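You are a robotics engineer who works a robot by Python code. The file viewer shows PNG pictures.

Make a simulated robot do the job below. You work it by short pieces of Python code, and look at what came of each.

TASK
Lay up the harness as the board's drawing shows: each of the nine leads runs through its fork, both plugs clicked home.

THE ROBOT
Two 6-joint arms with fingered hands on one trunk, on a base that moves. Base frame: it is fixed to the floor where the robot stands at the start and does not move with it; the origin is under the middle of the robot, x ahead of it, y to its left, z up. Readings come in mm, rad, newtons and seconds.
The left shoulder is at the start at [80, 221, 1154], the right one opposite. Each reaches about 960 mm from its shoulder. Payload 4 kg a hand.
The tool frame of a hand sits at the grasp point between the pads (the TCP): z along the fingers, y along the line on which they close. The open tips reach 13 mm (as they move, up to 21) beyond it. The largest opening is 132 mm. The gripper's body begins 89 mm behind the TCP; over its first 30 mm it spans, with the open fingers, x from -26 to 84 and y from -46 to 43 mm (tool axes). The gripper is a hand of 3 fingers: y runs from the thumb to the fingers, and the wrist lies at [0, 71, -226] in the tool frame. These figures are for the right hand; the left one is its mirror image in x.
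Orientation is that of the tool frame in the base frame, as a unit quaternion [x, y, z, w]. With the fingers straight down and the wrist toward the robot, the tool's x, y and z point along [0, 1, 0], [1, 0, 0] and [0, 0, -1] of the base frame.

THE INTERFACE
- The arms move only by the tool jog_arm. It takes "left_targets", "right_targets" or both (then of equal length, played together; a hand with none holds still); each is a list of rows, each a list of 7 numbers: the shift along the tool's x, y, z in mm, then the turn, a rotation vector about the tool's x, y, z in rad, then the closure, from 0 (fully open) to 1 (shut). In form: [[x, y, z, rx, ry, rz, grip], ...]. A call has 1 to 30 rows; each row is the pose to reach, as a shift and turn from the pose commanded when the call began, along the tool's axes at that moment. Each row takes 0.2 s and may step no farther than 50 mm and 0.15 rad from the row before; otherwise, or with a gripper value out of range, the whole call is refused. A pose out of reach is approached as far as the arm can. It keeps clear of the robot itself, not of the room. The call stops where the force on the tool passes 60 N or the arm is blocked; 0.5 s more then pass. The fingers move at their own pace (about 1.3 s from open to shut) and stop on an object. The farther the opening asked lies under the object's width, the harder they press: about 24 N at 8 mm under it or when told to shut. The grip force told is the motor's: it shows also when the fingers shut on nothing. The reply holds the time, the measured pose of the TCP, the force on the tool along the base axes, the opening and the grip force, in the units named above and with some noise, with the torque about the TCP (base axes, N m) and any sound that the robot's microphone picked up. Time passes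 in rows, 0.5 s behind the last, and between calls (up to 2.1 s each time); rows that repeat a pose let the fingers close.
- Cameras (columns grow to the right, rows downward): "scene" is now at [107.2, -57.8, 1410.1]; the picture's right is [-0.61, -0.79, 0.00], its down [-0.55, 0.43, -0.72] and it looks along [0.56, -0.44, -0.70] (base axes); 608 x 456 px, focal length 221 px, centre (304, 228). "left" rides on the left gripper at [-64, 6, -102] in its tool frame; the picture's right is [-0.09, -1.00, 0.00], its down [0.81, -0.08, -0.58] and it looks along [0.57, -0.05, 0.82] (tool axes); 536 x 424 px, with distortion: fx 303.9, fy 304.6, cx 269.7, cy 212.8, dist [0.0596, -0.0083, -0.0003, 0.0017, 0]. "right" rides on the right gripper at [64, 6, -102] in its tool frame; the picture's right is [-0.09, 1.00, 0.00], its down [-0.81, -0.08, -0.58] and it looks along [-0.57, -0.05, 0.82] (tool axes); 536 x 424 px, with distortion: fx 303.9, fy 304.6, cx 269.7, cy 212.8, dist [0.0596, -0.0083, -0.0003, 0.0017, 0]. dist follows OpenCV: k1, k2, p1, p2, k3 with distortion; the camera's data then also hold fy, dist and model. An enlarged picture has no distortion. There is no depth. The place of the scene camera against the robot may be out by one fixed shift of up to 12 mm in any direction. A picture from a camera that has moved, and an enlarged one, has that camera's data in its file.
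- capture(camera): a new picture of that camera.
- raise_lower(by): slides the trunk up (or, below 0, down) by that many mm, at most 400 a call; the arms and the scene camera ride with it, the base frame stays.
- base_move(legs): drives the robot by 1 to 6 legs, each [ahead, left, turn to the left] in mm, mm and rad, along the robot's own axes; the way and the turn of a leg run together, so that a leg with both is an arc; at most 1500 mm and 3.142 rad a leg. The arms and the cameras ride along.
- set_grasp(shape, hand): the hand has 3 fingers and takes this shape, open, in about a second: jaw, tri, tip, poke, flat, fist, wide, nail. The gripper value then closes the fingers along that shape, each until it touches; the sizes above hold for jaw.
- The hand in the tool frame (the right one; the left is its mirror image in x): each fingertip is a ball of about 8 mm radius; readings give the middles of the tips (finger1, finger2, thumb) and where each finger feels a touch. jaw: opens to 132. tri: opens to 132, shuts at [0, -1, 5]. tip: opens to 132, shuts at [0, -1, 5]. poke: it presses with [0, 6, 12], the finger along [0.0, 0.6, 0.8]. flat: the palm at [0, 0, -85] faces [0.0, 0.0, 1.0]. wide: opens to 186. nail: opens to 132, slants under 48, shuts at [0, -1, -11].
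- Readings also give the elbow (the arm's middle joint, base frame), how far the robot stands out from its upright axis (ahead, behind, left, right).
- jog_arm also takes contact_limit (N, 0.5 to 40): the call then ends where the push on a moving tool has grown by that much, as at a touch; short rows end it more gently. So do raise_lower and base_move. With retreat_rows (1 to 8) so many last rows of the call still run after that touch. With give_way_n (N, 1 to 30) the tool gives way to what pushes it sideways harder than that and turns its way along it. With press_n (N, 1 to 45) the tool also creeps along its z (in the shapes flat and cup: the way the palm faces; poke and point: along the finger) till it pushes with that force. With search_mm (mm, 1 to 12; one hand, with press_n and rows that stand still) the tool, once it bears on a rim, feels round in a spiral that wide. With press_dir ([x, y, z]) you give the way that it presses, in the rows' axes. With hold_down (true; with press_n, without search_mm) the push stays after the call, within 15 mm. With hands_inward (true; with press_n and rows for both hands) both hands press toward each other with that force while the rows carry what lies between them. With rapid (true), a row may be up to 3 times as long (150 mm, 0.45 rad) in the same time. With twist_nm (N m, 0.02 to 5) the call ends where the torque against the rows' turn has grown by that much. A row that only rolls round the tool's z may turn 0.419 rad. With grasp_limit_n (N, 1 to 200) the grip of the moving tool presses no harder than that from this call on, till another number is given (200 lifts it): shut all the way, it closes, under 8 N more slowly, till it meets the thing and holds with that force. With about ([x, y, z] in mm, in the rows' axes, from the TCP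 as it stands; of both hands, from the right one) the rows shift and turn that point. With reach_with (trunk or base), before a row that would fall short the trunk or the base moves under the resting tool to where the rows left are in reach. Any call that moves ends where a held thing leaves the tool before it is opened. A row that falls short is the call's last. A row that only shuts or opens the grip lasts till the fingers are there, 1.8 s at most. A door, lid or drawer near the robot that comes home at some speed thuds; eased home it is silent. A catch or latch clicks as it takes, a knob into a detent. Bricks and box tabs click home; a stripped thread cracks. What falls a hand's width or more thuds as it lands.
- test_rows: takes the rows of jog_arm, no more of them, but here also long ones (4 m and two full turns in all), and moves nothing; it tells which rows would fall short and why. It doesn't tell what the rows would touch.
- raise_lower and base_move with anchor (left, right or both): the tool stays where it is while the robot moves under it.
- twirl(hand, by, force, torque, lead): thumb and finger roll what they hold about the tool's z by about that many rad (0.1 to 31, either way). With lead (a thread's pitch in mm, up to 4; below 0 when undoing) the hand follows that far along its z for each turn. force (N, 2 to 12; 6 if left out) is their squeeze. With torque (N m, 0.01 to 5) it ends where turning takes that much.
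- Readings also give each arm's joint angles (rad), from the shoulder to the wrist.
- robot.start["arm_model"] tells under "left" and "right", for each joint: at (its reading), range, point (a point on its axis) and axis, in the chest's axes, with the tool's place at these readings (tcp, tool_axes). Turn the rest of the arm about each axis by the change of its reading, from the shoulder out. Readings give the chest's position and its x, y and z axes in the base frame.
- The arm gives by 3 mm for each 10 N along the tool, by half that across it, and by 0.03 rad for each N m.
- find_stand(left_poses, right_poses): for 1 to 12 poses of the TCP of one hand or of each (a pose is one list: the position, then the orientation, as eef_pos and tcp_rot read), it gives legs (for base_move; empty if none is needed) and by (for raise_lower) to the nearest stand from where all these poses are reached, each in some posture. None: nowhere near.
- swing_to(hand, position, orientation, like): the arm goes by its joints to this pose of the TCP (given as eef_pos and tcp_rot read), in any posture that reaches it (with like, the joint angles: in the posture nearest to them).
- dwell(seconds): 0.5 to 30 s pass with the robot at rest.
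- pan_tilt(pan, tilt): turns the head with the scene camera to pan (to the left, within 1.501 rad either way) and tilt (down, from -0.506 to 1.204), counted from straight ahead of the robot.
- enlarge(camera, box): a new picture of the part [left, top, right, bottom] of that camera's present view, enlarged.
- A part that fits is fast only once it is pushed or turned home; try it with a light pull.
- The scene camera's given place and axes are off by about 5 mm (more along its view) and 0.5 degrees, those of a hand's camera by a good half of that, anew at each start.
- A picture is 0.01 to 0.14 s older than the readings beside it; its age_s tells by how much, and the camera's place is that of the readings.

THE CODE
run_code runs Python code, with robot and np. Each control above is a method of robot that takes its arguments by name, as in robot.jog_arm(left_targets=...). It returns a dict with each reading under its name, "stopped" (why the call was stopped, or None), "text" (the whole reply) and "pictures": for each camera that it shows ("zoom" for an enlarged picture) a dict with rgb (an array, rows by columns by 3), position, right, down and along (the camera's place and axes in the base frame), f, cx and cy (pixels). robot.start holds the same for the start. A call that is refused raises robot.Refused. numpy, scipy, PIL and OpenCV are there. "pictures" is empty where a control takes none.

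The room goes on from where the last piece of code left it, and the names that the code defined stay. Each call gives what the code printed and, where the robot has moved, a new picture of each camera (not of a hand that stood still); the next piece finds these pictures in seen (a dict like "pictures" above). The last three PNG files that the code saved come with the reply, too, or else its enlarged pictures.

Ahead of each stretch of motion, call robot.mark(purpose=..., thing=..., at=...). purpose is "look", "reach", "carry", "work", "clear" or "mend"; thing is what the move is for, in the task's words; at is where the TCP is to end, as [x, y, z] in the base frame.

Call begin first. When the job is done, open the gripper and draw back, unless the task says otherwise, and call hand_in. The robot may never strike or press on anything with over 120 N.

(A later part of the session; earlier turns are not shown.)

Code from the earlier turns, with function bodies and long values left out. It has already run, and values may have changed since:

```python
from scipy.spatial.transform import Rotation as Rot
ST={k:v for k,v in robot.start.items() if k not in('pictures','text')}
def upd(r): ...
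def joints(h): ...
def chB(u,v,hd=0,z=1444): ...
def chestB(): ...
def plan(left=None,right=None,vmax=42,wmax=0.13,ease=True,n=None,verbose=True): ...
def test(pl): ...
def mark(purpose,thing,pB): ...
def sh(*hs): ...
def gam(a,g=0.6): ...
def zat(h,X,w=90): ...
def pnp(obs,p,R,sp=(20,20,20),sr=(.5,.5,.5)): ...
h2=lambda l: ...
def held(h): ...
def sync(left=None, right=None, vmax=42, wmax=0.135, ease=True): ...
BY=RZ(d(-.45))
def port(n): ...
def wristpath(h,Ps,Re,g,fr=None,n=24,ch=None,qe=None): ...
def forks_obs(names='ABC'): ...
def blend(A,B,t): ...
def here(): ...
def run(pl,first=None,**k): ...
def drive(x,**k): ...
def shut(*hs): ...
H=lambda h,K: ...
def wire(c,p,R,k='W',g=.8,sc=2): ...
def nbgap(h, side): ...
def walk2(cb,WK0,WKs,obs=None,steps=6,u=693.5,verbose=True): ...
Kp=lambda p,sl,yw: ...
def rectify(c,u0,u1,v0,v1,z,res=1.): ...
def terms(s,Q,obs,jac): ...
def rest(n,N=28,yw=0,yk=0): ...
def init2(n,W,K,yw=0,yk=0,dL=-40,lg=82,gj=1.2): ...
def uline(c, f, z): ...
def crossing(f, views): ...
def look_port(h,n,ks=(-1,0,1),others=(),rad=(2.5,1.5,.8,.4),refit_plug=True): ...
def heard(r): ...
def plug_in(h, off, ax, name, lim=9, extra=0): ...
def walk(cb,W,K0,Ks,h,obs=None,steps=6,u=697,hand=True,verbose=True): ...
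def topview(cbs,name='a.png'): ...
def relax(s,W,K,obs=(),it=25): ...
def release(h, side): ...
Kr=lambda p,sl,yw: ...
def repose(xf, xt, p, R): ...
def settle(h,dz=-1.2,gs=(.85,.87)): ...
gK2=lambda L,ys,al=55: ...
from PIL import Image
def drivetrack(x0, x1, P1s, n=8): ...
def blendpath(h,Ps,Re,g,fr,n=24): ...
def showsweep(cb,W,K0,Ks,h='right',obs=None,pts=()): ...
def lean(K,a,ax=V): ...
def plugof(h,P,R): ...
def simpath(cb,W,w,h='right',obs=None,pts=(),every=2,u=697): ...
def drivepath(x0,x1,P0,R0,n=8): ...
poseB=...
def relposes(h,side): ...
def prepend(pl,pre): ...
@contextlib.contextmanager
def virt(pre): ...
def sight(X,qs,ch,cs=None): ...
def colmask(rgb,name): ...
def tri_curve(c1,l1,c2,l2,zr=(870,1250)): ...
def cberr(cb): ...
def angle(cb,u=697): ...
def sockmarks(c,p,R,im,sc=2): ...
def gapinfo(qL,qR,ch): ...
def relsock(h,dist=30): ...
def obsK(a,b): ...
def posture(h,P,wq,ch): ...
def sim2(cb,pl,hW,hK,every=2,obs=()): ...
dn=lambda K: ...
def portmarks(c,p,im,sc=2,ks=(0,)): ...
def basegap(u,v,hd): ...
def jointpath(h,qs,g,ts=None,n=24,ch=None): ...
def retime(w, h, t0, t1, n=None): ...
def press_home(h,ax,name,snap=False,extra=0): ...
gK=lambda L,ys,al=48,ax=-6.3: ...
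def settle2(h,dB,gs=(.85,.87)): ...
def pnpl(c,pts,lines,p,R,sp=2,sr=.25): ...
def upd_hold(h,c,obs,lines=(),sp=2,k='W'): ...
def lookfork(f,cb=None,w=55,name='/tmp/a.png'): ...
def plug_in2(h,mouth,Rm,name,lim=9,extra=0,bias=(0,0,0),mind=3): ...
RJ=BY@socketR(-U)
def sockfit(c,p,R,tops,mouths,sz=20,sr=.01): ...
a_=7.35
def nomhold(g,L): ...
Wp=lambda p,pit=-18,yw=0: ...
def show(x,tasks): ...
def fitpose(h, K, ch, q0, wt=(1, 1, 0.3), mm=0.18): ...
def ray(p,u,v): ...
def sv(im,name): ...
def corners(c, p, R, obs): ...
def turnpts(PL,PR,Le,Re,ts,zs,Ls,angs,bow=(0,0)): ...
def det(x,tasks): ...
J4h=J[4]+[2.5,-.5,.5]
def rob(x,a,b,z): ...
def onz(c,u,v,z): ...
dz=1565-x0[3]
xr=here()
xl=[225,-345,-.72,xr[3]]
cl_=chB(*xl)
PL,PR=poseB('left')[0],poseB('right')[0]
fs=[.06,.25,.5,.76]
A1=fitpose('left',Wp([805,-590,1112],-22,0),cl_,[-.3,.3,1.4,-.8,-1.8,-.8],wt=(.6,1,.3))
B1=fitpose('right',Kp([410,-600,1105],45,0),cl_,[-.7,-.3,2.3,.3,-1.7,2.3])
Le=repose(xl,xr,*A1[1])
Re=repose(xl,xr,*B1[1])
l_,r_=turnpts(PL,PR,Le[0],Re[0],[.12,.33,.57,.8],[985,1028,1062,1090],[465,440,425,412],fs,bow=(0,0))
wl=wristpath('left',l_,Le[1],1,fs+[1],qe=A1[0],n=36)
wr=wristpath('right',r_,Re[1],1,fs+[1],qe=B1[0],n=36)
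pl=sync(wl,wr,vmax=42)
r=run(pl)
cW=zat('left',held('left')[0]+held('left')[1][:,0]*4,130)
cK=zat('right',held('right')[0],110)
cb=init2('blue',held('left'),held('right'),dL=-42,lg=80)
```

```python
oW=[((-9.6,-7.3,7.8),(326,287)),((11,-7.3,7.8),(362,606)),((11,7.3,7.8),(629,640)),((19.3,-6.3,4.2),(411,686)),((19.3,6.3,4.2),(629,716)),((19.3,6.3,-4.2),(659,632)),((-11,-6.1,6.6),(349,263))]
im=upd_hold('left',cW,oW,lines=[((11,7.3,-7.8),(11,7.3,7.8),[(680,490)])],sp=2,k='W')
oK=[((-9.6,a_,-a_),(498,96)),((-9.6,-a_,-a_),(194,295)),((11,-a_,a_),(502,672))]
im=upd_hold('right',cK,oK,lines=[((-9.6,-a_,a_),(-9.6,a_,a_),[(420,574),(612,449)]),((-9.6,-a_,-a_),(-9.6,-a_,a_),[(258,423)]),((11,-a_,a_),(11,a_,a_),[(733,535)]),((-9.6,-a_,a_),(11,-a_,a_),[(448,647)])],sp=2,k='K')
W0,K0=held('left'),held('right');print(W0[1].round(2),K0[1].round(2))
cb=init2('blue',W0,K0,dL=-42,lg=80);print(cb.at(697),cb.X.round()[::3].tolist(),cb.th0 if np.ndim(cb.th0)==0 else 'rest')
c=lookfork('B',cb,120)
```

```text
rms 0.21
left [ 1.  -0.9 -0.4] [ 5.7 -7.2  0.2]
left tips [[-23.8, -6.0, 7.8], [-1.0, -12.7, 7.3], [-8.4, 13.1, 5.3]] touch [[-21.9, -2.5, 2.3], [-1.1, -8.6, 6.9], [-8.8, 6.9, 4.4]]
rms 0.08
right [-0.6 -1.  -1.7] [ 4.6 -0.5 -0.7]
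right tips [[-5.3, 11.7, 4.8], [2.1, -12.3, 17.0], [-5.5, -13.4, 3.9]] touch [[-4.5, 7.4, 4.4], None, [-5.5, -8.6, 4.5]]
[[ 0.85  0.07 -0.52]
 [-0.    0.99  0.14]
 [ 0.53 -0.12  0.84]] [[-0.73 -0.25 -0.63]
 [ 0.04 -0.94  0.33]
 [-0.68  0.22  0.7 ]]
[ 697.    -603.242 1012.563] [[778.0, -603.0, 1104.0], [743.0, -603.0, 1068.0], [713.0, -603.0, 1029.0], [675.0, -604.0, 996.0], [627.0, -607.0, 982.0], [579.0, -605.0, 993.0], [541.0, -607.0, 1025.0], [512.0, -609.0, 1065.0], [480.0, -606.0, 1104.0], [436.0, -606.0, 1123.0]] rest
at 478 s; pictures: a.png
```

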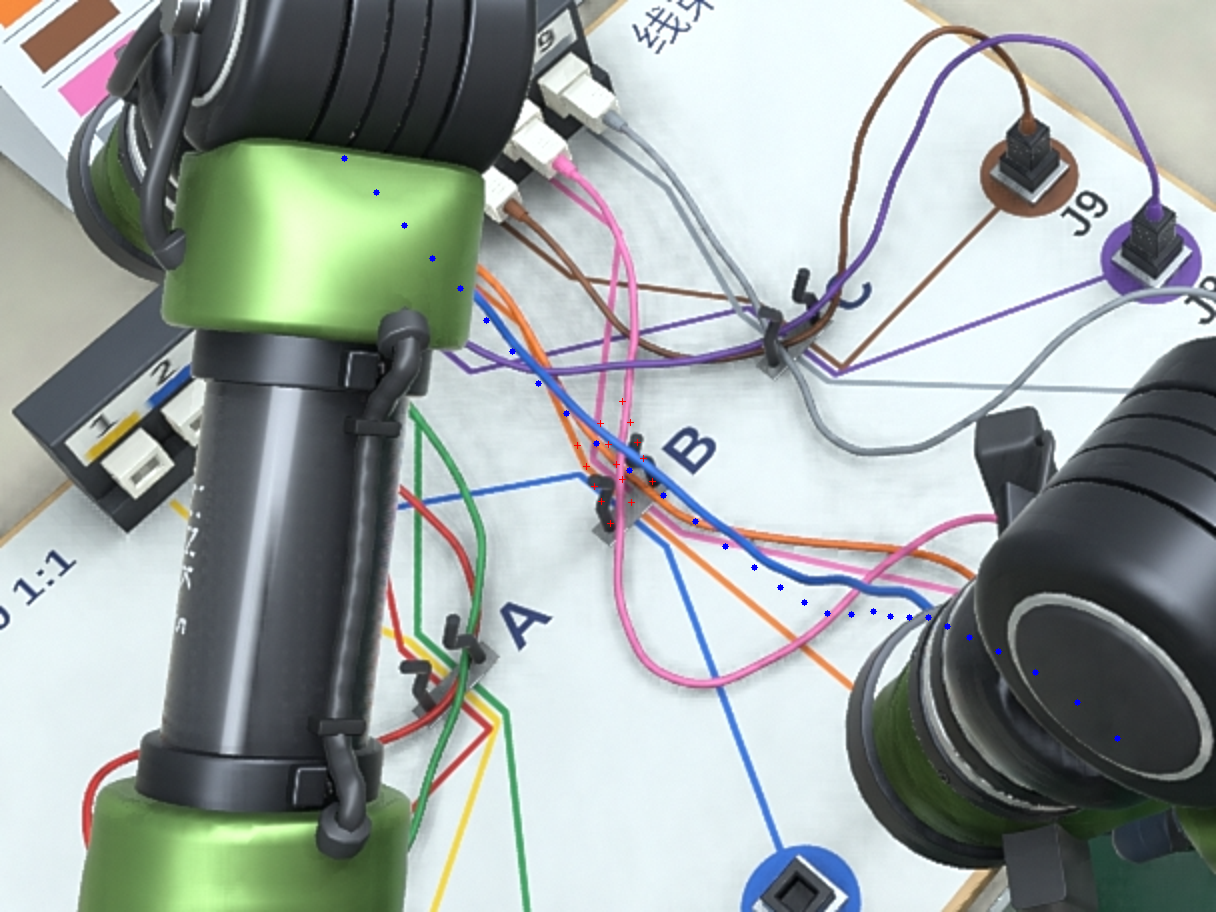

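```python
ch=chestB();qL,qR=joints('left'),joints('right')
A2=fitpose('left',Wp([806,-626,1030],-24,-6),ch,qL,wt=(.6,1,.3));B2=fitpose('right',Kp([425,-560,1085],47,-10),ch,qR)
A3=fitpose('left',Wp([808,-627,958],-20,-6),ch,qL,wt=(.6,1,.3));B3=fitpose('right',Kp([430,-558,1035],50,-10),ch,qR)
p2=port(2)+[-1.3,.5,-.3];Wpre=(p2-BY[:,0]*11+BY@np.array([-19,1.,1.5]),BY);A4=fitpose('left',Wpre,ch,qL,wt=(5,5,5));B4=fitpose('right',Kp([455,-555,1010],55,-10),ch,qR)
Am=fitpose('left',Wp([812,-570,935],-12,8),ch,qL,wt=(1,1,1))
print([gapinfo(a[0],b[0],ch) for a,b in((A2,B2),(A3,B3),(A4,B4))])
cb2,tr=walk2(cb,(W0,K0),[(A2[2],B2[2]),(A3[2],B3[2])],(),u=697);print(cb2.X.round()[::2].tolist())
cb3,tr=walk2(cb2,(A3[2],B3[2]),[(Am[2],blend(B3[2],B4[2],.6)),(A4[2],B4[2])],forks_obs('AB'),u=697,steps=8);print(cb3.X.round()[::2].tolist());print(nbgap('left',-1))
```

```text
left [-0.23  0.24  1.55 -0.66 -1.77 -0.91] m 0.24 [ 806. -626. 1030.] nose [ 0.91 -0.1   0.41] top [-0.4   0.04  0.91]
right [-0.62 -0.27  2.34  0.51 -1.68  2.26] m 0.22 [ 425. -560. 1085.] nose [-0.67  0.12 -0.73] top [-0.72  0.13  0.68]
left [-0.2   0.27  1.32 -0.6  -1.63 -0.84] m 0.38 [ 808. -627.  958.] nose [ 0.93 -0.1   0.34] top [-0.34  0.04  0.94]
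right [-0.63 -0.34  2.24  0.5  -1.48  2.15] m 0.33 [ 430. -558. 1035.] nose [-0.63  0.11 -0.77] top [-0.75  0.13  0.64]
left [ 0.09  0.3   1.17 -0.39 -1.66 -1.08] m 0.35 [ 827. -521.  901.] nose [ 1.   -0.01 -0.  ] top [0. 0. 1.]
right [-0.66 -0.34  2.15  0.5  -1.31  2.09] m 0.42 [ 455. -555. 1010.] nose [-0.56  0.1  -0.82] top [-0.81  0.14  0.57]
left [-0.09  0.26  1.3  -0.48 -1.75 -0.75] m 0.26 [ 812. -570.  935.] nose [0.97 0.14 0.21] top [-0.21 -0.03  0.98]
[(72, 1, 4), (78, 1, 4), (134, 1, 4)]
[ 806. -626. 1030.] [ 425. -560. 1085.] [(-605, 1001), (-606, 990), (-607, 979), (-608, 968), (-609, 958), (-610, 948)] T 293
[ 808. -627.  958.] [ 430. -558. 1035.] [(-610, 938), (-610, 928), (-610, 917), (-610, 907), (-611, 897), (-611, 887)] T 299
[[788.0, -625.0, 951.0], [760.0, -621.0, 934.0], [734.0, -618.0, 913.0], [708.0, -613.0, 893.0], [678.0, -607.0, 878.0], [646.0, -601.0, 873.0], [614.0, -596.0, 880.0], [586.0, -588.0, 897.0], [565.0, -581.0, 921.0], [548.0, -579.0, 950.0], [534.0, -577.0, 980.0], [519.0, -575.0, 1010.0], [502.0, -568.0, 1038.0], [475.0, -564.0, 1056.0], [443.0, -560.0, 1050.0]]
[ 812. -570.  935.] [ 445. -556. 1020.] [(-610, 884), (-609, 884), (-609, 883), (-609, 883), (-609, 882), (-609, 881), (-609, 880), (-609, 879)] T 226
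[ 827. -521.  901.] [ 455. -555. 1010.] [(-594, 879), (-589, 878), (-583, 877), (-577, 876), (-571, 875), (-565, 874), (-558, 874), (-551, 873)] T 197
[[806.0, -521.0, 901.0], [773.0, -523.0, 895.0], [742.0, -532.0, 885.0], [712.0, -544.0, 876.0], [683.0, -558.0, 871.0], [654.0, -575.0, 870.0], [625.0, -592.0, 873.0], [596.0, -601.0, 886.0], [573.0, -603.0, 910.0], [558.0, -604.0, 940.0], [549.0, -600.0, 971.0], [538.0, -592.0, 1002.0], [523.0, -577.0, 1027.0], [495.0, -564.0, 1040.0], [467.0, -557.0, 1027.0]]
[12.6, 1.2, 29.4]
at 478 s; pictures: none, as the robot has not moved
```

```python
A2=fitpose('left',Wp([806,-632,1026],-24,-6),ch,qL,wt=(.6,1,.3));B2=fitpose('right',Kp([425,-563,1080],47,-10),ch,qR)
pl=plan(left=[(*A2[1],1)],right=[(*B2[1],1)],vmax=22)
mark('carry','blue lead, into fork B',A2[1][0]);r=run(pl);sh()
cb=walk2(cb,(W0,K0),[(held('left'),held('right'))],(),u=697)[0];W0,K0=held('left'),held('right')
c=lookfork('B',cb,55)
```

```text
left [-0.23  0.25  1.52 -0.66 -1.76 -0.9 ] m 0.25 [ 806. -632. 1026.] nose [ 0.91 -0.1   0.41] top [-0.4   0.04  0.91]
right [-0.61 -0.27  2.33  0.51 -1.67  2.24] m 0.24 [ 425. -563. 1080.] nose [-0.67  0.12 -0.73] top [-0.72  0.13  0.68]
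left rows 6 ikerr 0.000 marg 0.18 dq 0.08 low 200 qend [-0.23  0.25  1.52 -0.66 -1.76 -0.9 ]
right rows 6 ikerr 0.000 marg 0.18 dq 0.05 low 289 qend [-0.61 -0.27  2.33  0.51 -1.67  2.24]
armgap 72
['stops so far: 2']
t 480.7 left [ 794.5 -626.2 1027.6] F [-0.4  0.7  0. ] w 15.2 gf 24.0 tips [[-12.0, 9.4, 3.1], [12.2, 15.6, 5.0], [-0.6, -9.1, 0.4]] [('left_touch', [[-9.0, 5.6, 9.6], [11.3, 11.3, 2.3], [1.3, -3.5, 1.8]])]
t 480.7 right [ 422.1 -555.7 1090.7] F [-0.1 -0.3  0.1] w 6.7 gf 23.9 tips [[11.8, 13.1, 3.5], [-11.8, -2.2, -1.0], [-0.2, -9.1, 2.5]] [('right_touch', [[9.0, 8.2, 3.9], None, [2.4, -4.5, 3.8]])]
[ 806. -631. 1025.] [ 425. -562. 1081.] [(-605, 1000), (-607, 988), (-609, 977), (-611, 965), (-613, 954), (-615, 944)] T 294
at 481 s; pictures: scene, right, left, a.png
```

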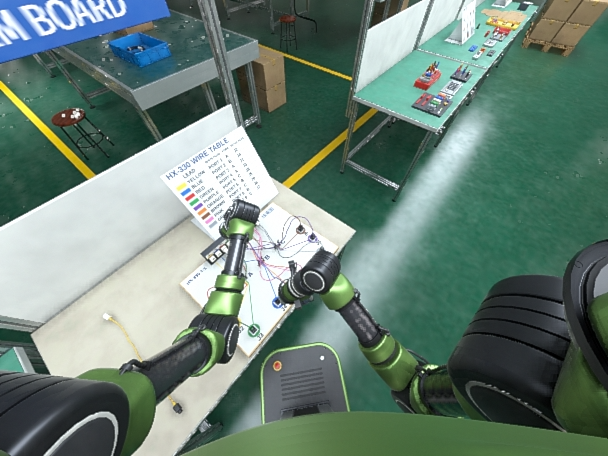

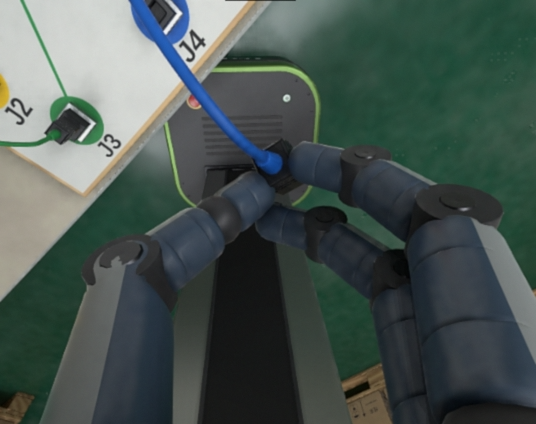

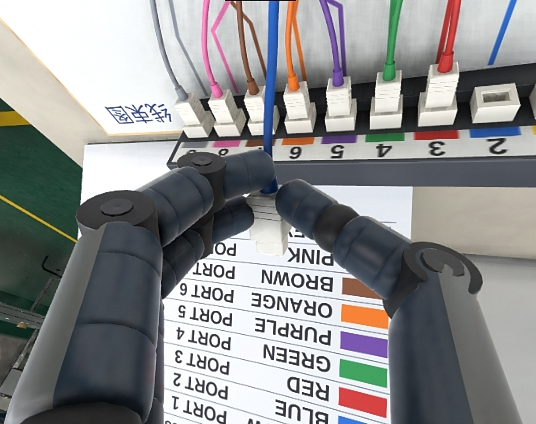

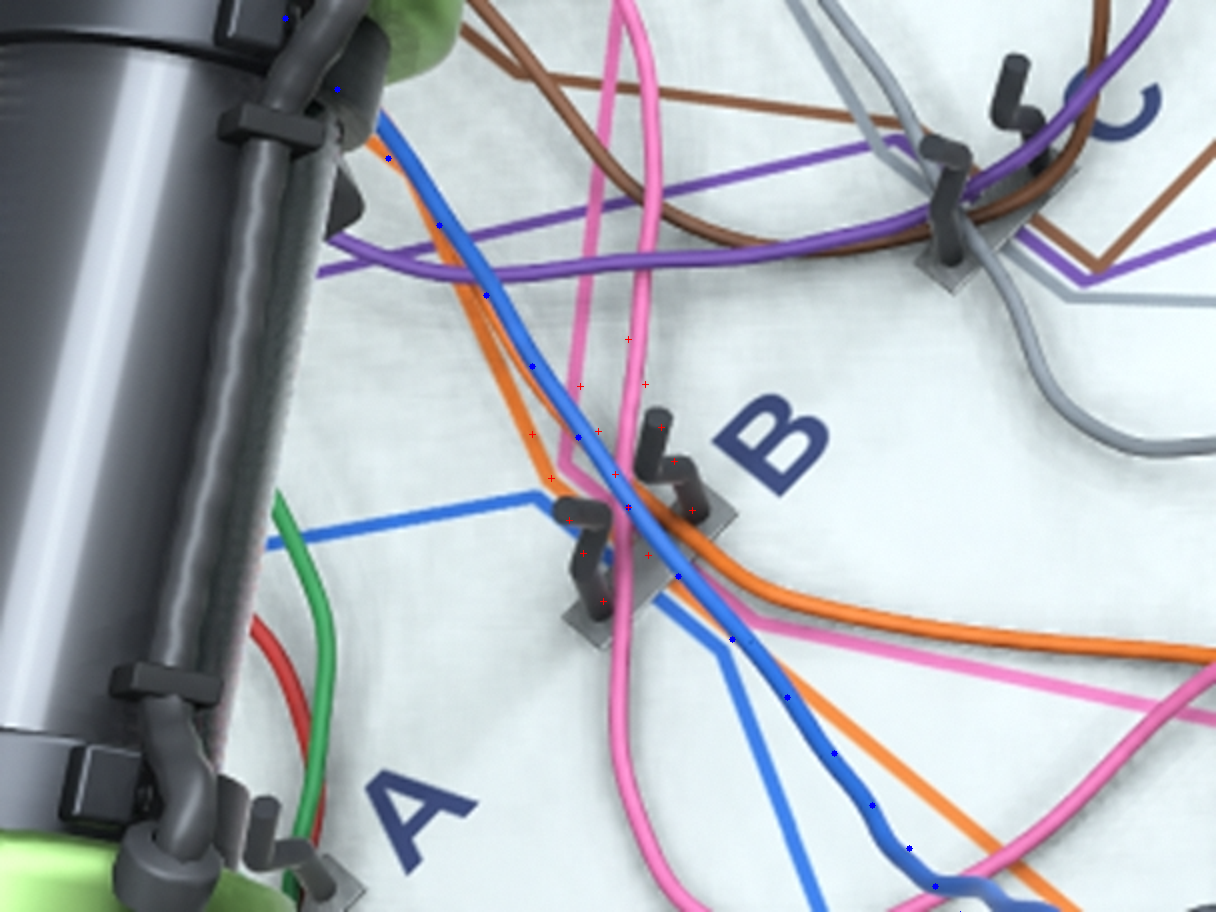

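```python
cW=zat('left',held('left')[0]+held('left')[1][:,0]*4,130);cK=zat('right',held('right')[0],110)
Image.fromarray(wire(cW,*held('left'),'W',1.4)).save('/tmp/b.png');Image.fromarray(wire(cK,*held('right'),'K',.55)).save('/tmp/c.png')
```

```text
at 481 s; pictures: b.png, c.png
```

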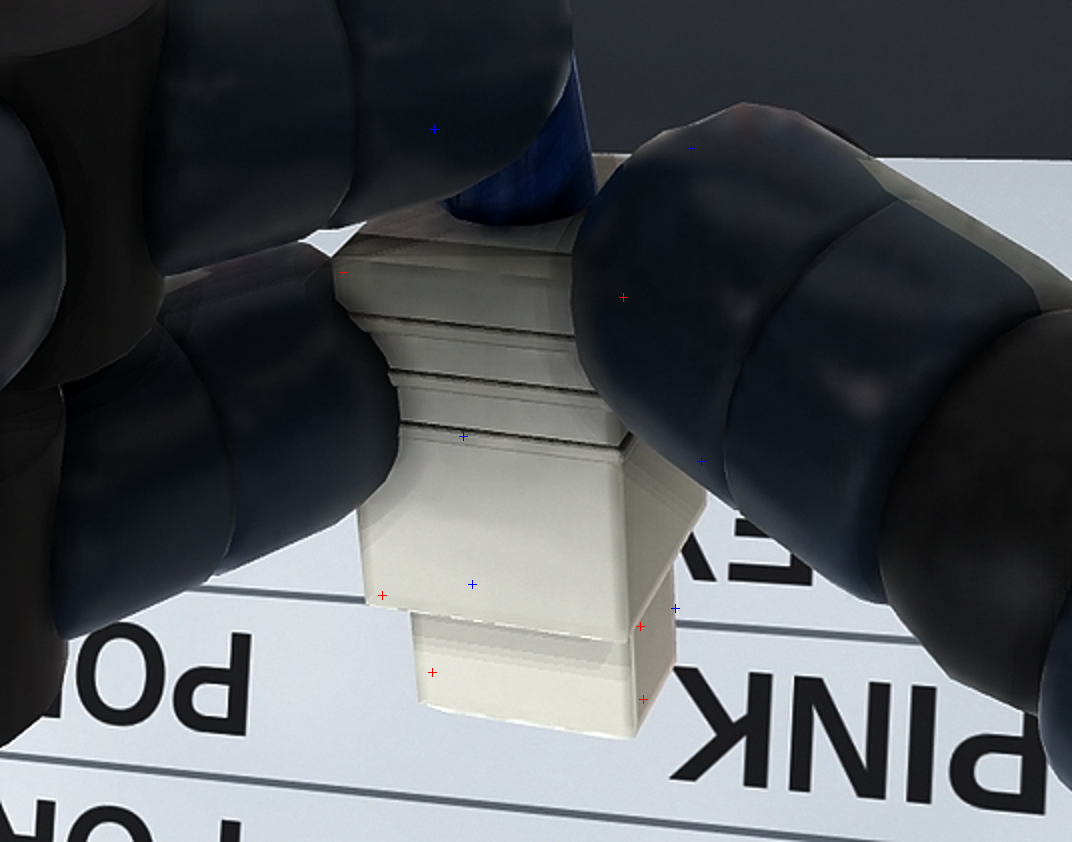

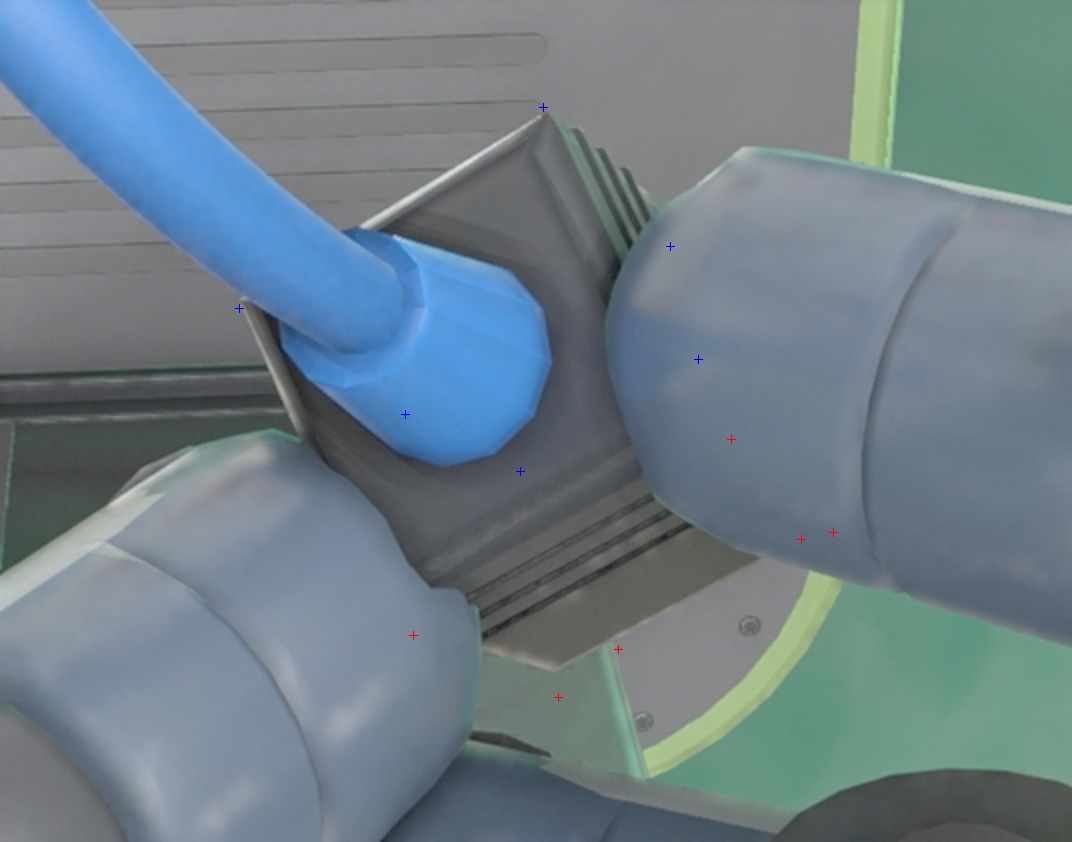

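```python
oW=[((-9.6,-7.3,7.8),(332,258)),((11,-7.3,7.8),(367,603)),((11,7.3,7.8),(630,641)),((19.3,-6.3,4.2),(419,703)),((19.3,6.3,4.2),(634,738)),((19.3,6.3,-4.2),(676,661)),((11,7.3,-7.8),(706,502)),((-11,-6.1,6.6),(357,234))]
im=upd_hold('left',cW,oW,sp=2,k='W')
oK=[((-9.6,a_,-a_),(546,112)),((-9.6,-a_,-a_),(240,299)),((11,-a_,a_),(556,670))]
im=upd_hold('right',cK,oK,lines=[((-9.6,-a_,a_),(-9.6,a_,a_),[(455,588),(644,473)]),((-9.6,-a_,-a_),(-9.6,-a_,a_),[(298,430)]),((11,-a_,a_),(11,a_,a_),[(760,558)]),((-9.6,-a_,a_),(11,-a_,a_),[(483,649)])],sp=2,k='K')
W1,K1=held('left'),held('right');cb=walk2(cb,(W0,K0),[(W1,K1)],(),u=697)[0];W0,K0=W1,K1;print(nbgap('left',-1))
qL,qR=joints('left'),joints('right')
A3=fitpose('left',Wp([808,-634,955],-22,-6),ch,qL,wt=(.6,1,.3));B3=fitpose('right',Kp([430,-563,1030],50,-10),ch,qR)
walk2(cb,(W0,K0),[(A3[2],B3[2])],(),u=697)
pl=plan(left=[(*A3[1],1)],right=[(*B3[1],1)],vmax=16)
mark('carry','blue lead, into fork B',A3[1][0]);r=run(pl);sh()
cb=walk2(cb,(W0,K0),[(held('left'),held('right'))],(),u=697)[0];W0,K0=held('left'),held('right')
c=lookfork('B',cb,45)
```

```text
rms 0.18
left [ 0.6 -0.1  0.7] [ 3.5 -7.2  2.1]
left tips [[-23.2, -2.8, 9.3], [-0.9, -13.9, 7.3], [-8.8, 13.0, 4.4]] touch [[-20.7, -1.9, 1.7], [-0.7, -8.9, 8.4], [-8.1, 7.0, 4.8]]
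rms 0.09
right [-0.1  0.3 -0.4] [3.1 0.4 3.5]
right tips [[-5.5, 11.7, 4.6], [0.5, -12.9, 17.6], [-6.0, -13.5, 5.3]] touch [[-5.1, 6.1, 4.4], None, [-5.2, -8.3, 4.3]]
[ 807. -631. 1026.] [ 425. -563. 1081.] [(-615, 943), (-615, 942), (-615, 942), (-615, 941), (-615, 940), (-615, 940)] T 300
[15.1, 0.5, 29.3]
left [-0.16  0.3   1.29 -0.5  -1.61 -0.94] m 0.40 [ 808. -634.  955.] nose [ 0.92 -0.1   0.37] top [-0.37  0.04  0.93]
right [-0.54 -0.34  2.21  0.61 -1.5   2.09] m 0.35 [ 430. -563. 1030.] nose [-0.63  0.11 -0.77] top [-0.75  0.13  0.64]
[ 808. -634.  955.] [ 430. -563. 1030.] [(-616, 930), (-616, 920), (-616, 910), (-616, 901), (-617, 891), (-617, 882)] T 289
left rows 6 ikerr 0.000 marg 0.26 dq 0.05 low 143 qend [-0.16  0.3   1.29 -0.5  -1.61 -0.94]
right rows 6 ikerr 0.000 marg 0.24 dq 0.04 low 240 qend [-0.53 -0.34  2.22  0.62 -1.5   2.08]
armgap 75
['stops so far: 2']
t 482.4 left [ 794.1 -629.5  960.8] F [-0.   0.4 -0.2] w 15.1 gf 24.1 tips [[-12.0, 9.4, 3.1], [12.2, 15.6, 5.0], [-0.6, -9.1, 0.4]] [('left_touch', [[-9.4, 6.0, 9.8], [11.2, 10.5, 2.6], [0.6, -2.6, 2.6]])]
t 482.4 right [ 429.  -556.7 1041.1] F [-0.4  0.2  0. ] w 6.7 gf 24.3 tips [[11.8, 13.1, 3.5], [-11.8, -2.2, -1.0], [-0.2, -9.1, 2.5]] [('right_touch', [[9.0, 8.7, 3.7], None, [2.6, -3.7, 2.9]])]
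[ 805. -635.  957.] [ 432. -563. 1031.] [(-616, 930), (-617, 921), (-617, 911), (-617, 902), (-618, 892), (-619, 884)] T 280
at 483 s; pictures: scene, right, left, a.png
```

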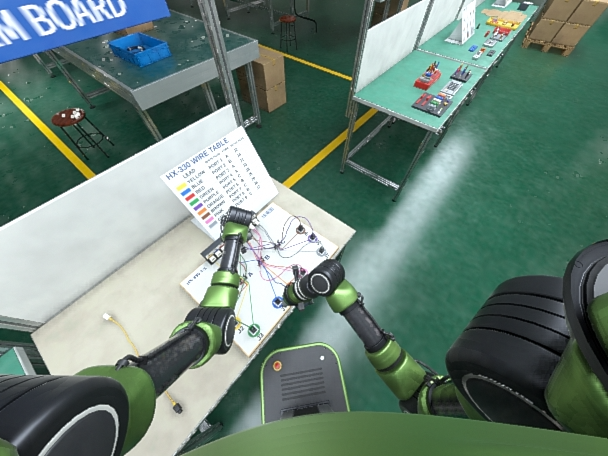

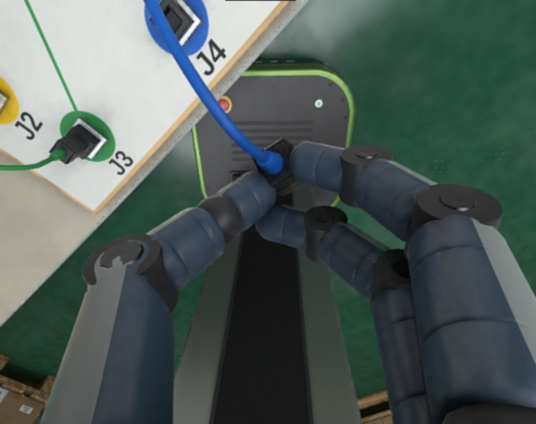

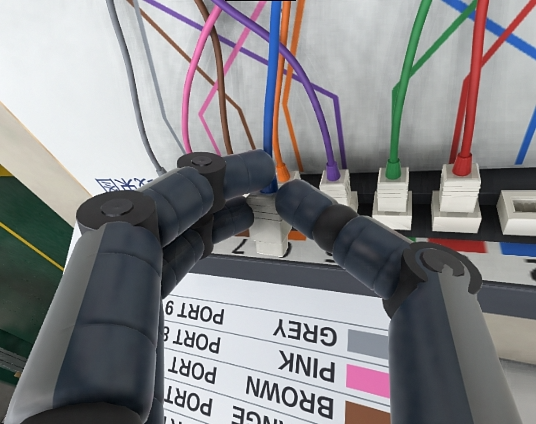

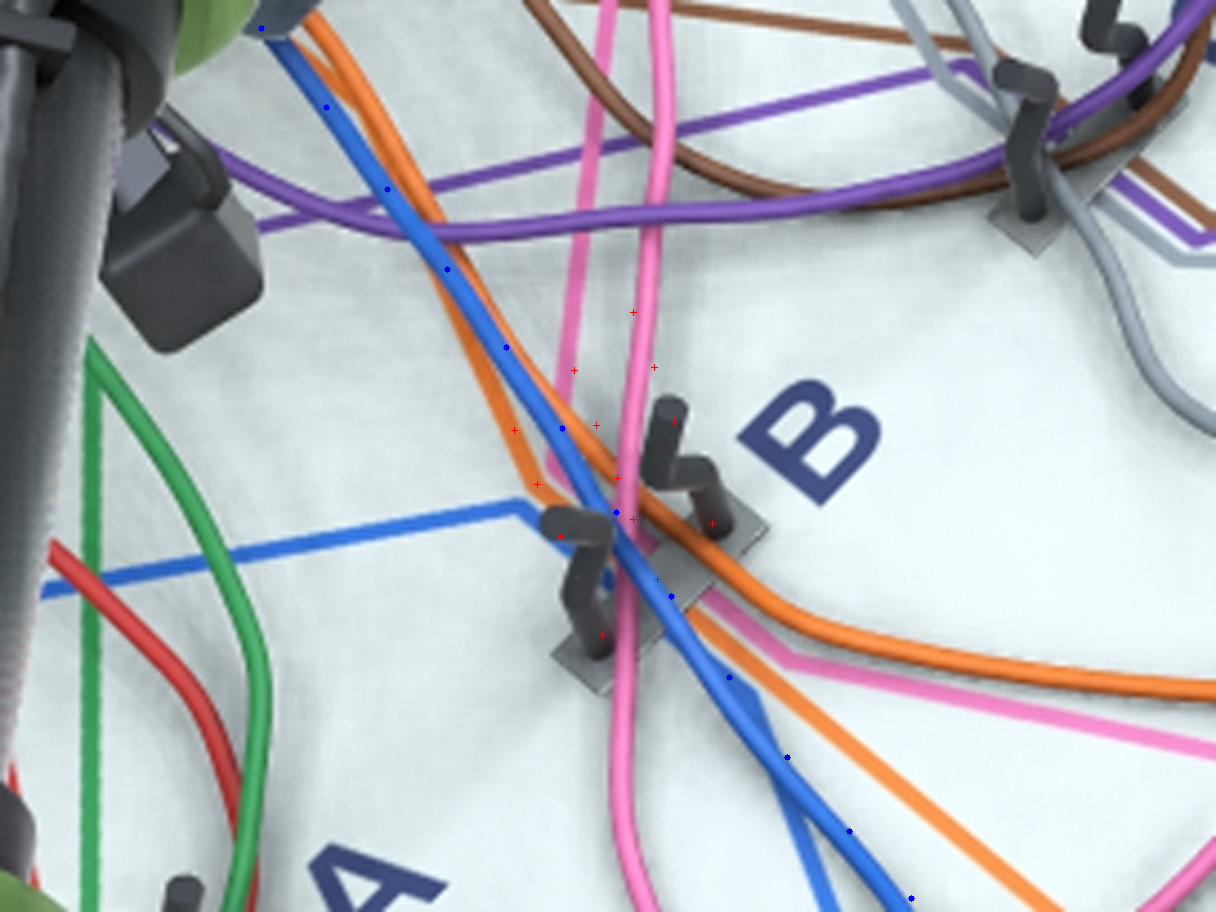

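```python
qL,qR=joints('left'),joints('right')
Am=fitpose('left',Wp([806,-578,936],-14,4),ch,qL,wt=(1,1,1));An=fitpose('left',Wp([814,-530,920],-6,4),ch,qL,wt=(1,1,1));A4=fitpose('left',Wpre,ch,qL,wt=(5,5,5));B4=fitpose('right',Kp([462,-555,1008],56,-10),ch,qR)
pl=plan(left=[(*Am[1],1),(*An[1],1),(*A4[1],1)],right=[(*B4[1],1)],vmax=22)
mark('carry','blue lead, white plug to port 2',A4[1][0]);r=run(pl);sh()
p,R=held('left');cW=zat('left',p+R[:,0]*14,150)
Image.fromarray(portmarks(cW,p2,wire(cW,p,R,'W',1.4),ks=(0,1))).save('/tmp/b.png');c=lookfork('B',None,60)
```

```text
left [-0.05  0.26  1.32 -0.4  -1.71 -0.91] m 0.30 [ 806. -578.  936.] nose [0.97 0.07 0.24] top [-0.24 -0.02  0.97]
left [ 0.09  0.25  1.29 -0.32 -1.72 -1.06] m 0.29 [ 814. -530.  920.] nose [0.99 0.07 0.1 ] top [-0.1  -0.01  0.99]
left [ 0.15  0.35  1.09 -0.29 -1.66 -1.2 ] m 0.35 [ 827. -521.  901.] nose [ 1.   -0.01  0.  ] top [0. 0. 1.]
right [-0.59 -0.33  2.13  0.61 -1.32  2.02] m 0.44 [ 462. -555. 1008.] nose [-0.55  0.1  -0.83] top [-0.82  0.14  0.56]
left rows 8 ikerr 0.000 marg 0.28 dq 0.11 low 98 qend [ 0.15  0.35  1.1  -0.29 -1.66 -1.2 ]
right rows 8 ikerr 0.000 marg 0.36 dq 0.03 low 215 qend [-0.58 -0.34  2.13  0.61 -1.32  2.02]
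armgap 101
['stops so far: 2']
t 485.8 left [ 818.  -516.4  905.8] F [ 0.2  0.2 -0.5] w 14.1 gf 24.0 tips [[-12.0, 9.4, 3.1], [12.2, 15.6, 5.0], [-0.6, -9.1, 0.4]] [('left_touch', [[-9.1, 6.1, 11.1], [10.7, 11.0, 3.1], [0.6, -3.3, 1.3]])]
t 485.8 right [ 455.8 -547.1 1016.7] F [ 0.9 -0.2 -0.3] w 7.0 gf 24.0 tips [[11.7, 13.5, 5.2], [-11.8, -2.2, -1.0], [-0.2, -9.1, 2.5]] [('right_touch', [[9.2, 9.9, 4.5], None, [0.7, -3.9, 3.7]])]
at 486 s; pictures: scene, right, left, b.png, a.png
```

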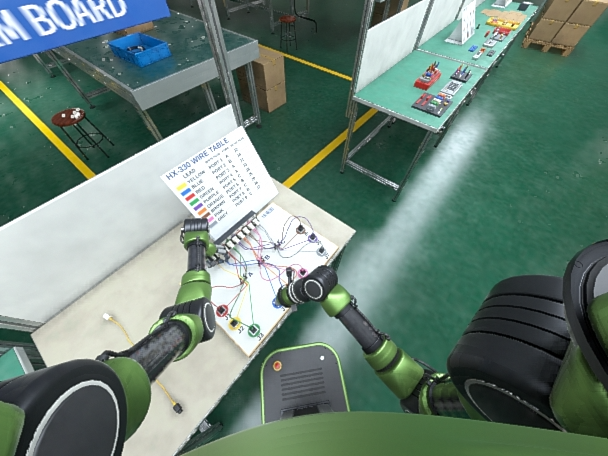

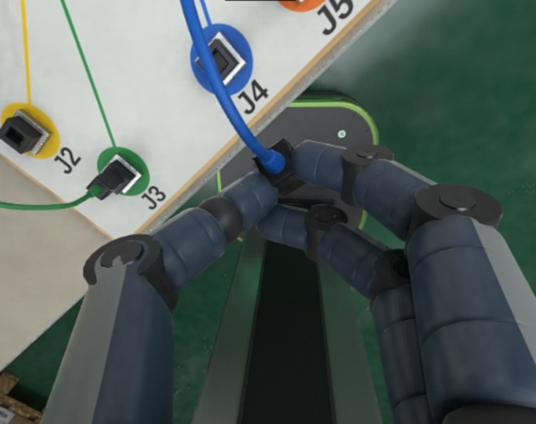

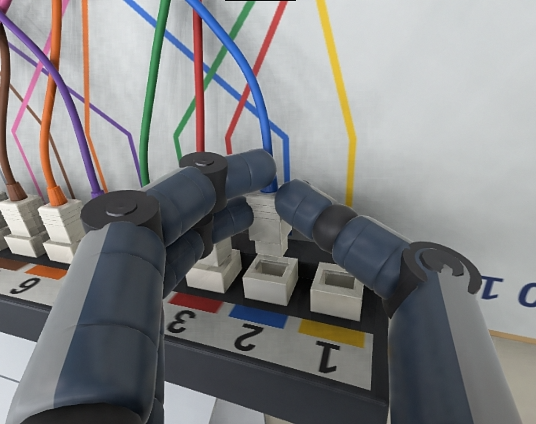

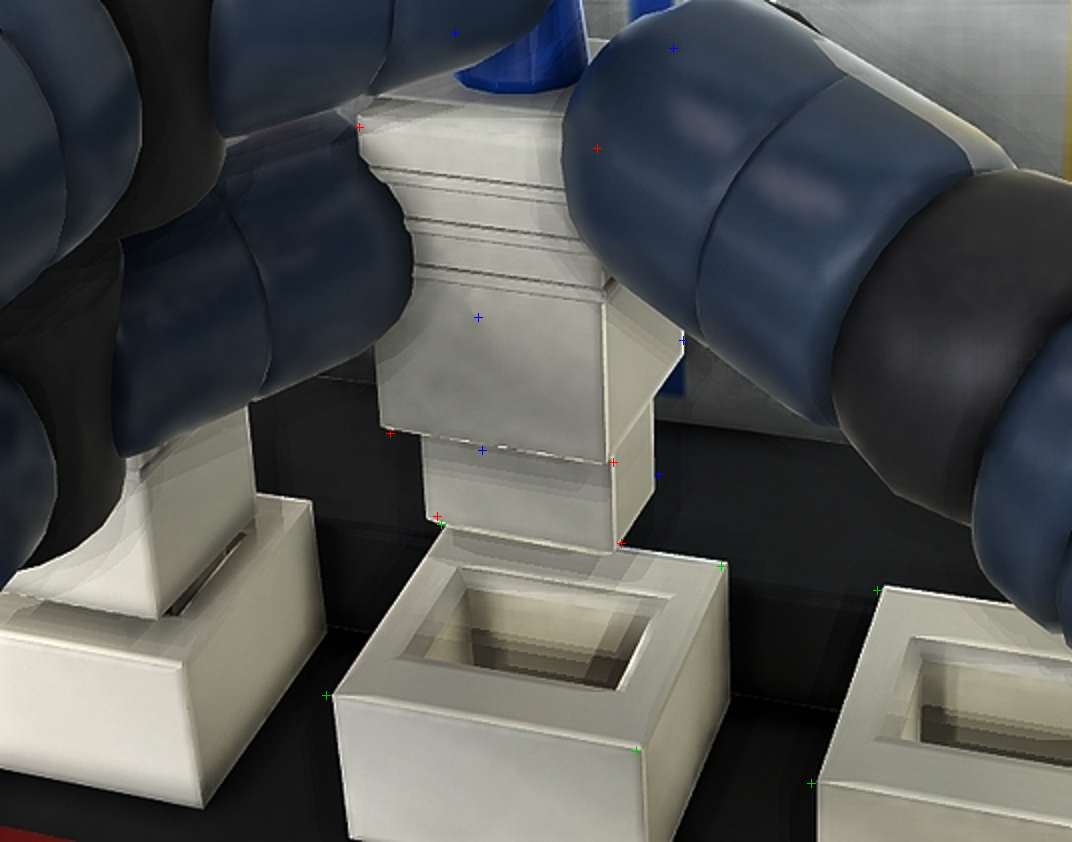

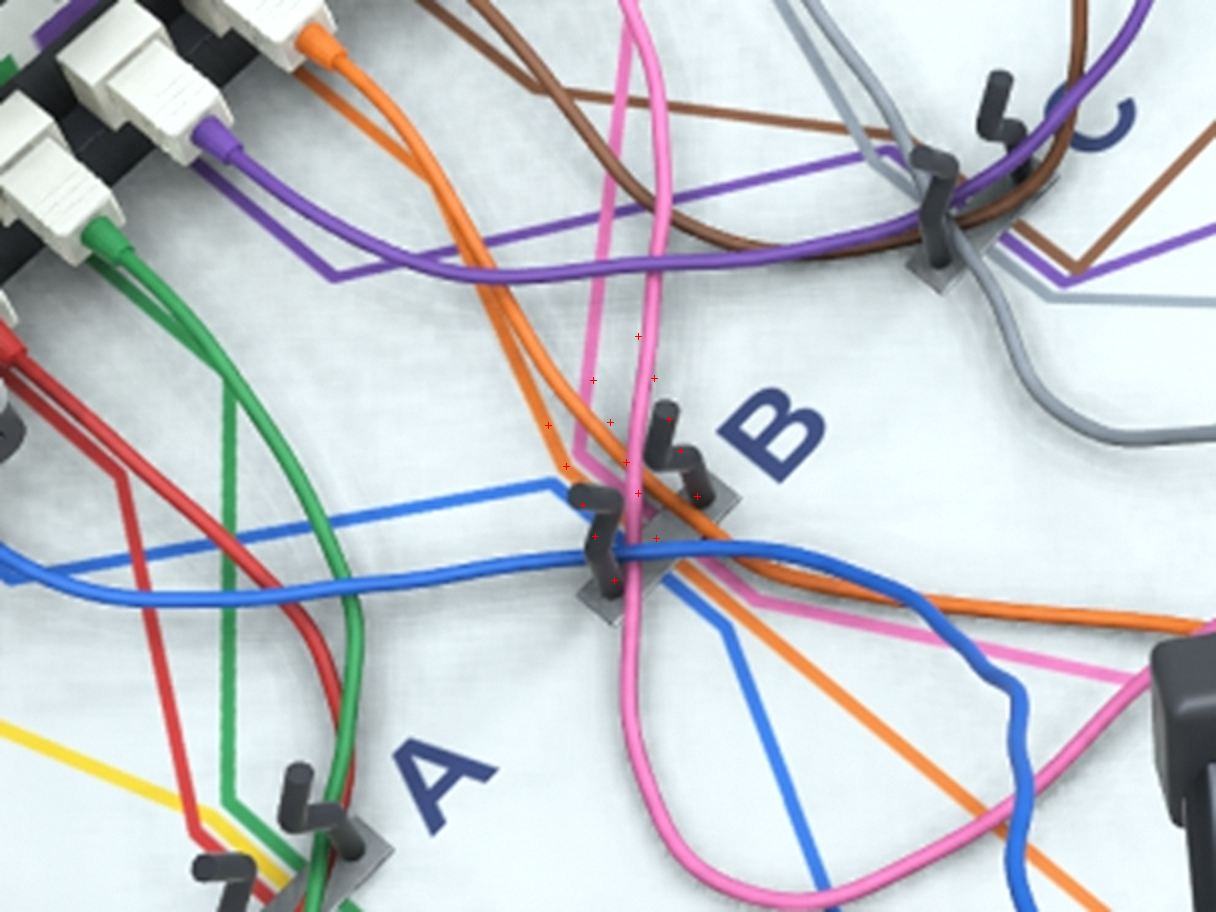

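```python
oW=[((11,-7.3,7.8),(381,426)),((11,7.3,7.8),(608,463)),((19.3,-6.3,4.2),(427,519)),((19.3,6.3,4.2),(614,553)),((11,7.3,-7.8),(684,353)),((19.3,6.3,-4.2),(655,489)),((-9.6,-7.3,7.8),(358,117)),((-11,-6.1,6.6),(376,96))]
im=upd_hold('left',cW,oW,sp=1.5,k='W')
oP=[((0,-10.5,10.3),(333,694)),((0,10.5,10.3),(643,747)),((0,-10.5,-10.3),(445,523)),((0,10.5,-10.3),(728,562)),((12.2,-10.5,10.3),(349,838)),((12.2,10.5,-10.3),(730,696))]
pp,Rp3=pnp([(cW,h2(oP))],p2,BY,(3,3,3),(.01,.01,.01));print((pp-p2).round(1),np.degrees(Rot.from_matrix(Rp3@BY.T).as_rotvec()).round(1))
p,R=held('left');print('plug in port frame',(BY.T@(p+20.1*R[:,0]-pp)).round(1),np.degrees(Rot.from_matrix(BY.T@R).as_rotvec()).round(1),nbgap('left',-1))
```

```text
rms 0.17
left [ 0.1 -0.1  0.1] [ 2.  -2.8  0.2]
left tips [[-22.8, -2.3, 10.4], [-0.6, -13.6, 7.7], [-8.6, 13.2, 4.3]] touch [[-21.2, -2.6, 1.5], [-1.1, -8.4, 7.9], [-8.5, 7.4, 5.5]]
pnp rms mm 0.13
[-0.2  0.4 -0.2] [-0.3  0.4  0.3]
plug in port frame [-9.  1.  0.] [ 2.  -2.6  0.6] [15.7, 1.1, 29.5]
at 486 s; pictures: none, as the robot has not moved
```

```python
ok=plug_in2('left',pp,BY,'blue lead, white plug into port 2',mind=2.5);print(ok)
p,R=held('left');cW=zat('left',p+R[:,0]*8,150)
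Image.fromarray(portmarks(cW,pp,wire(cW,p,R,'W',1.4))).save('/tmp/b.png')
```

```text
gap 9.0 side [0. 1. 0.]
['stops so far: 2', "stopped in row 7 (left hand): the force on the tool changed by as much as was asked; the commanded pose now lies on the row's line, as far along as the tool got"]
t 487.9 left [ 832.8 -516.5  907.7] F [-1.7 -0.2  0.3] w 13.7 gf 24.3 tips [[-12.9, 8.6, 3.3], [12.5, 16.1, 4.7], [-0.5, -7.5, 1.0]] [('left_touch', [[-9.4, 5.9, 11.5], [10.6, 11.3, 2.8], [0.7, -2.9, 1.9]])]
depth 5.4 side [0.  0.5 0.6]
['heard: snap', 'stops so far: 2']
t 489.3 left [ 837.  -517.7  908. ] F [-14.1   0.7   2. ] w 13.6 gf 24.1 tips [[-12.9, 8.6, 3.3], [12.5, 16.1, 4.7], [-0.5, -7.5, 1.0]] [('left_touch', [[-9.6, 6.1, 11.6], [9.7, 11.5, 3.7], [0.6, -3.3, 2.1]])]
went 4.2
['stops so far: 2']
t 490.5 left [ 836.6 -516.8  907.6] F [ 6.2  0.2 -2.1] w 13.6 gf 24.4 tips [[-11.8, 8.6, 2.9], [12.5, 16.1, 4.7], [-0.5, -7.5, 1.0]] [('left_touch', [[-7.6, 5.7, 11.1], [11.5, 10.8, 3.8], [0.6, -2.6, 2.4]])]
pull 6.2 N, moved -0.4
True
at 490 s; pictures: scene, left, b.png
```

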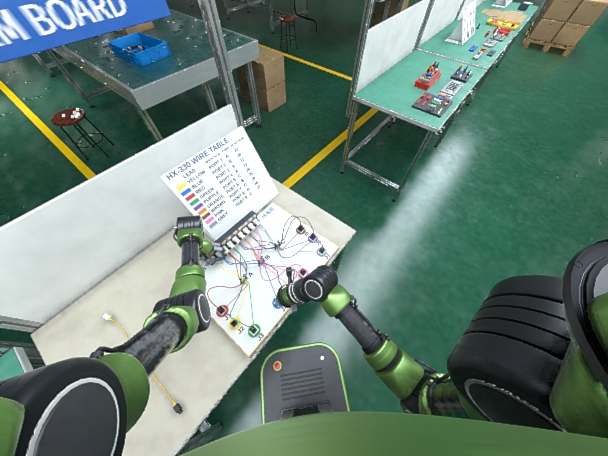

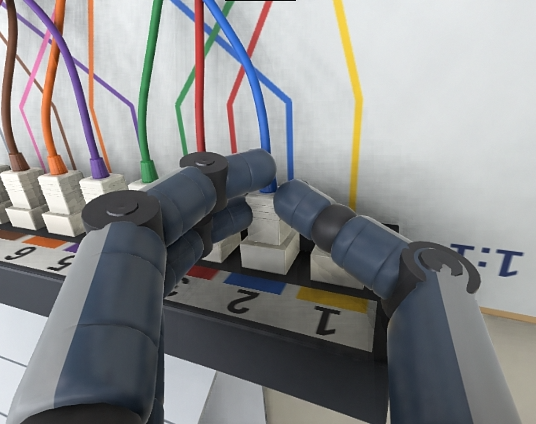

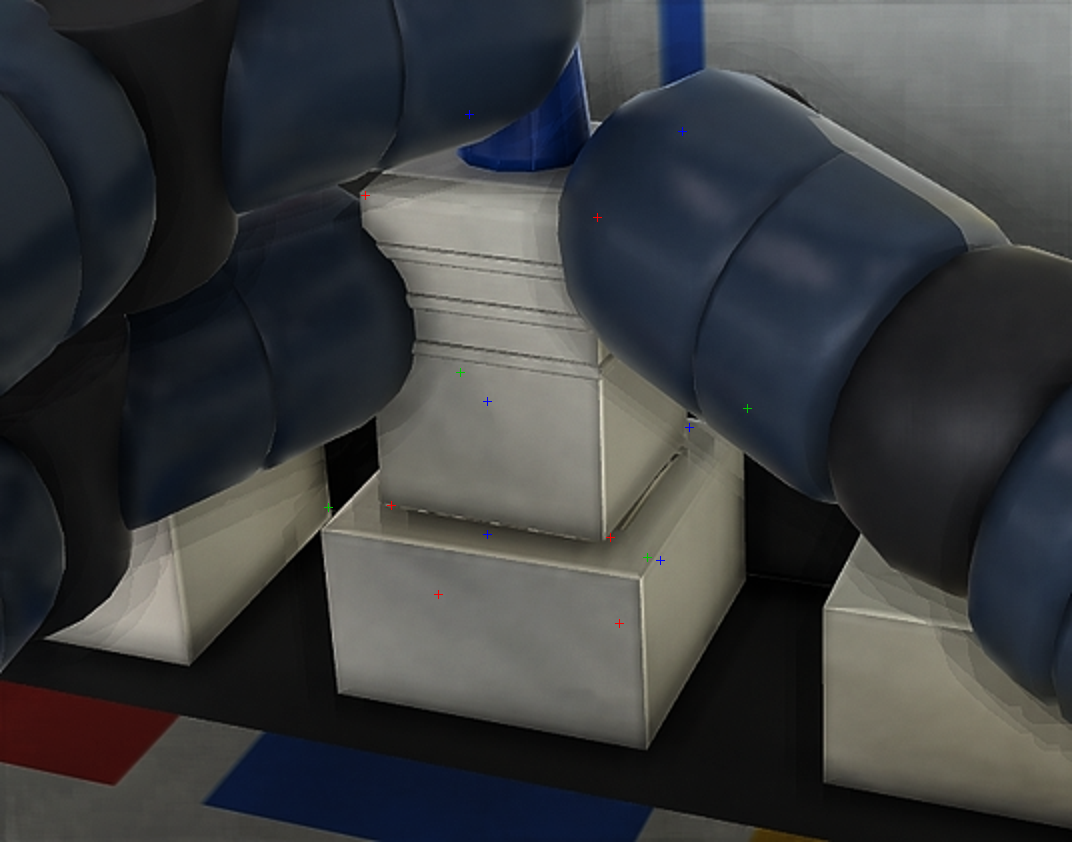

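```python
cK=zat('right',held('right')[0],110);Image.fromarray(wire(cK,*held('right'),'K',.55)).save('/tmp/c.png')
c4=zat('right',J4h,70);Image.fromarray(sockmarks(c4,J4h,RJ,np.ascontiguousarray(np.array(Image.fromarray(gam(c4['rgb'],.7)).resize((1072,848),Image.BICUBIC))))).save('/tmp/b.png')
cs=zat('scene',np.array([600,-590,920.]),100);Image.fromarray(cs['rgb']).resize((1216,912),Image.BICUBIC).save('/tmp/a.png')
```

```text
at 490 s; pictures: c.png, b.png, a.png
```

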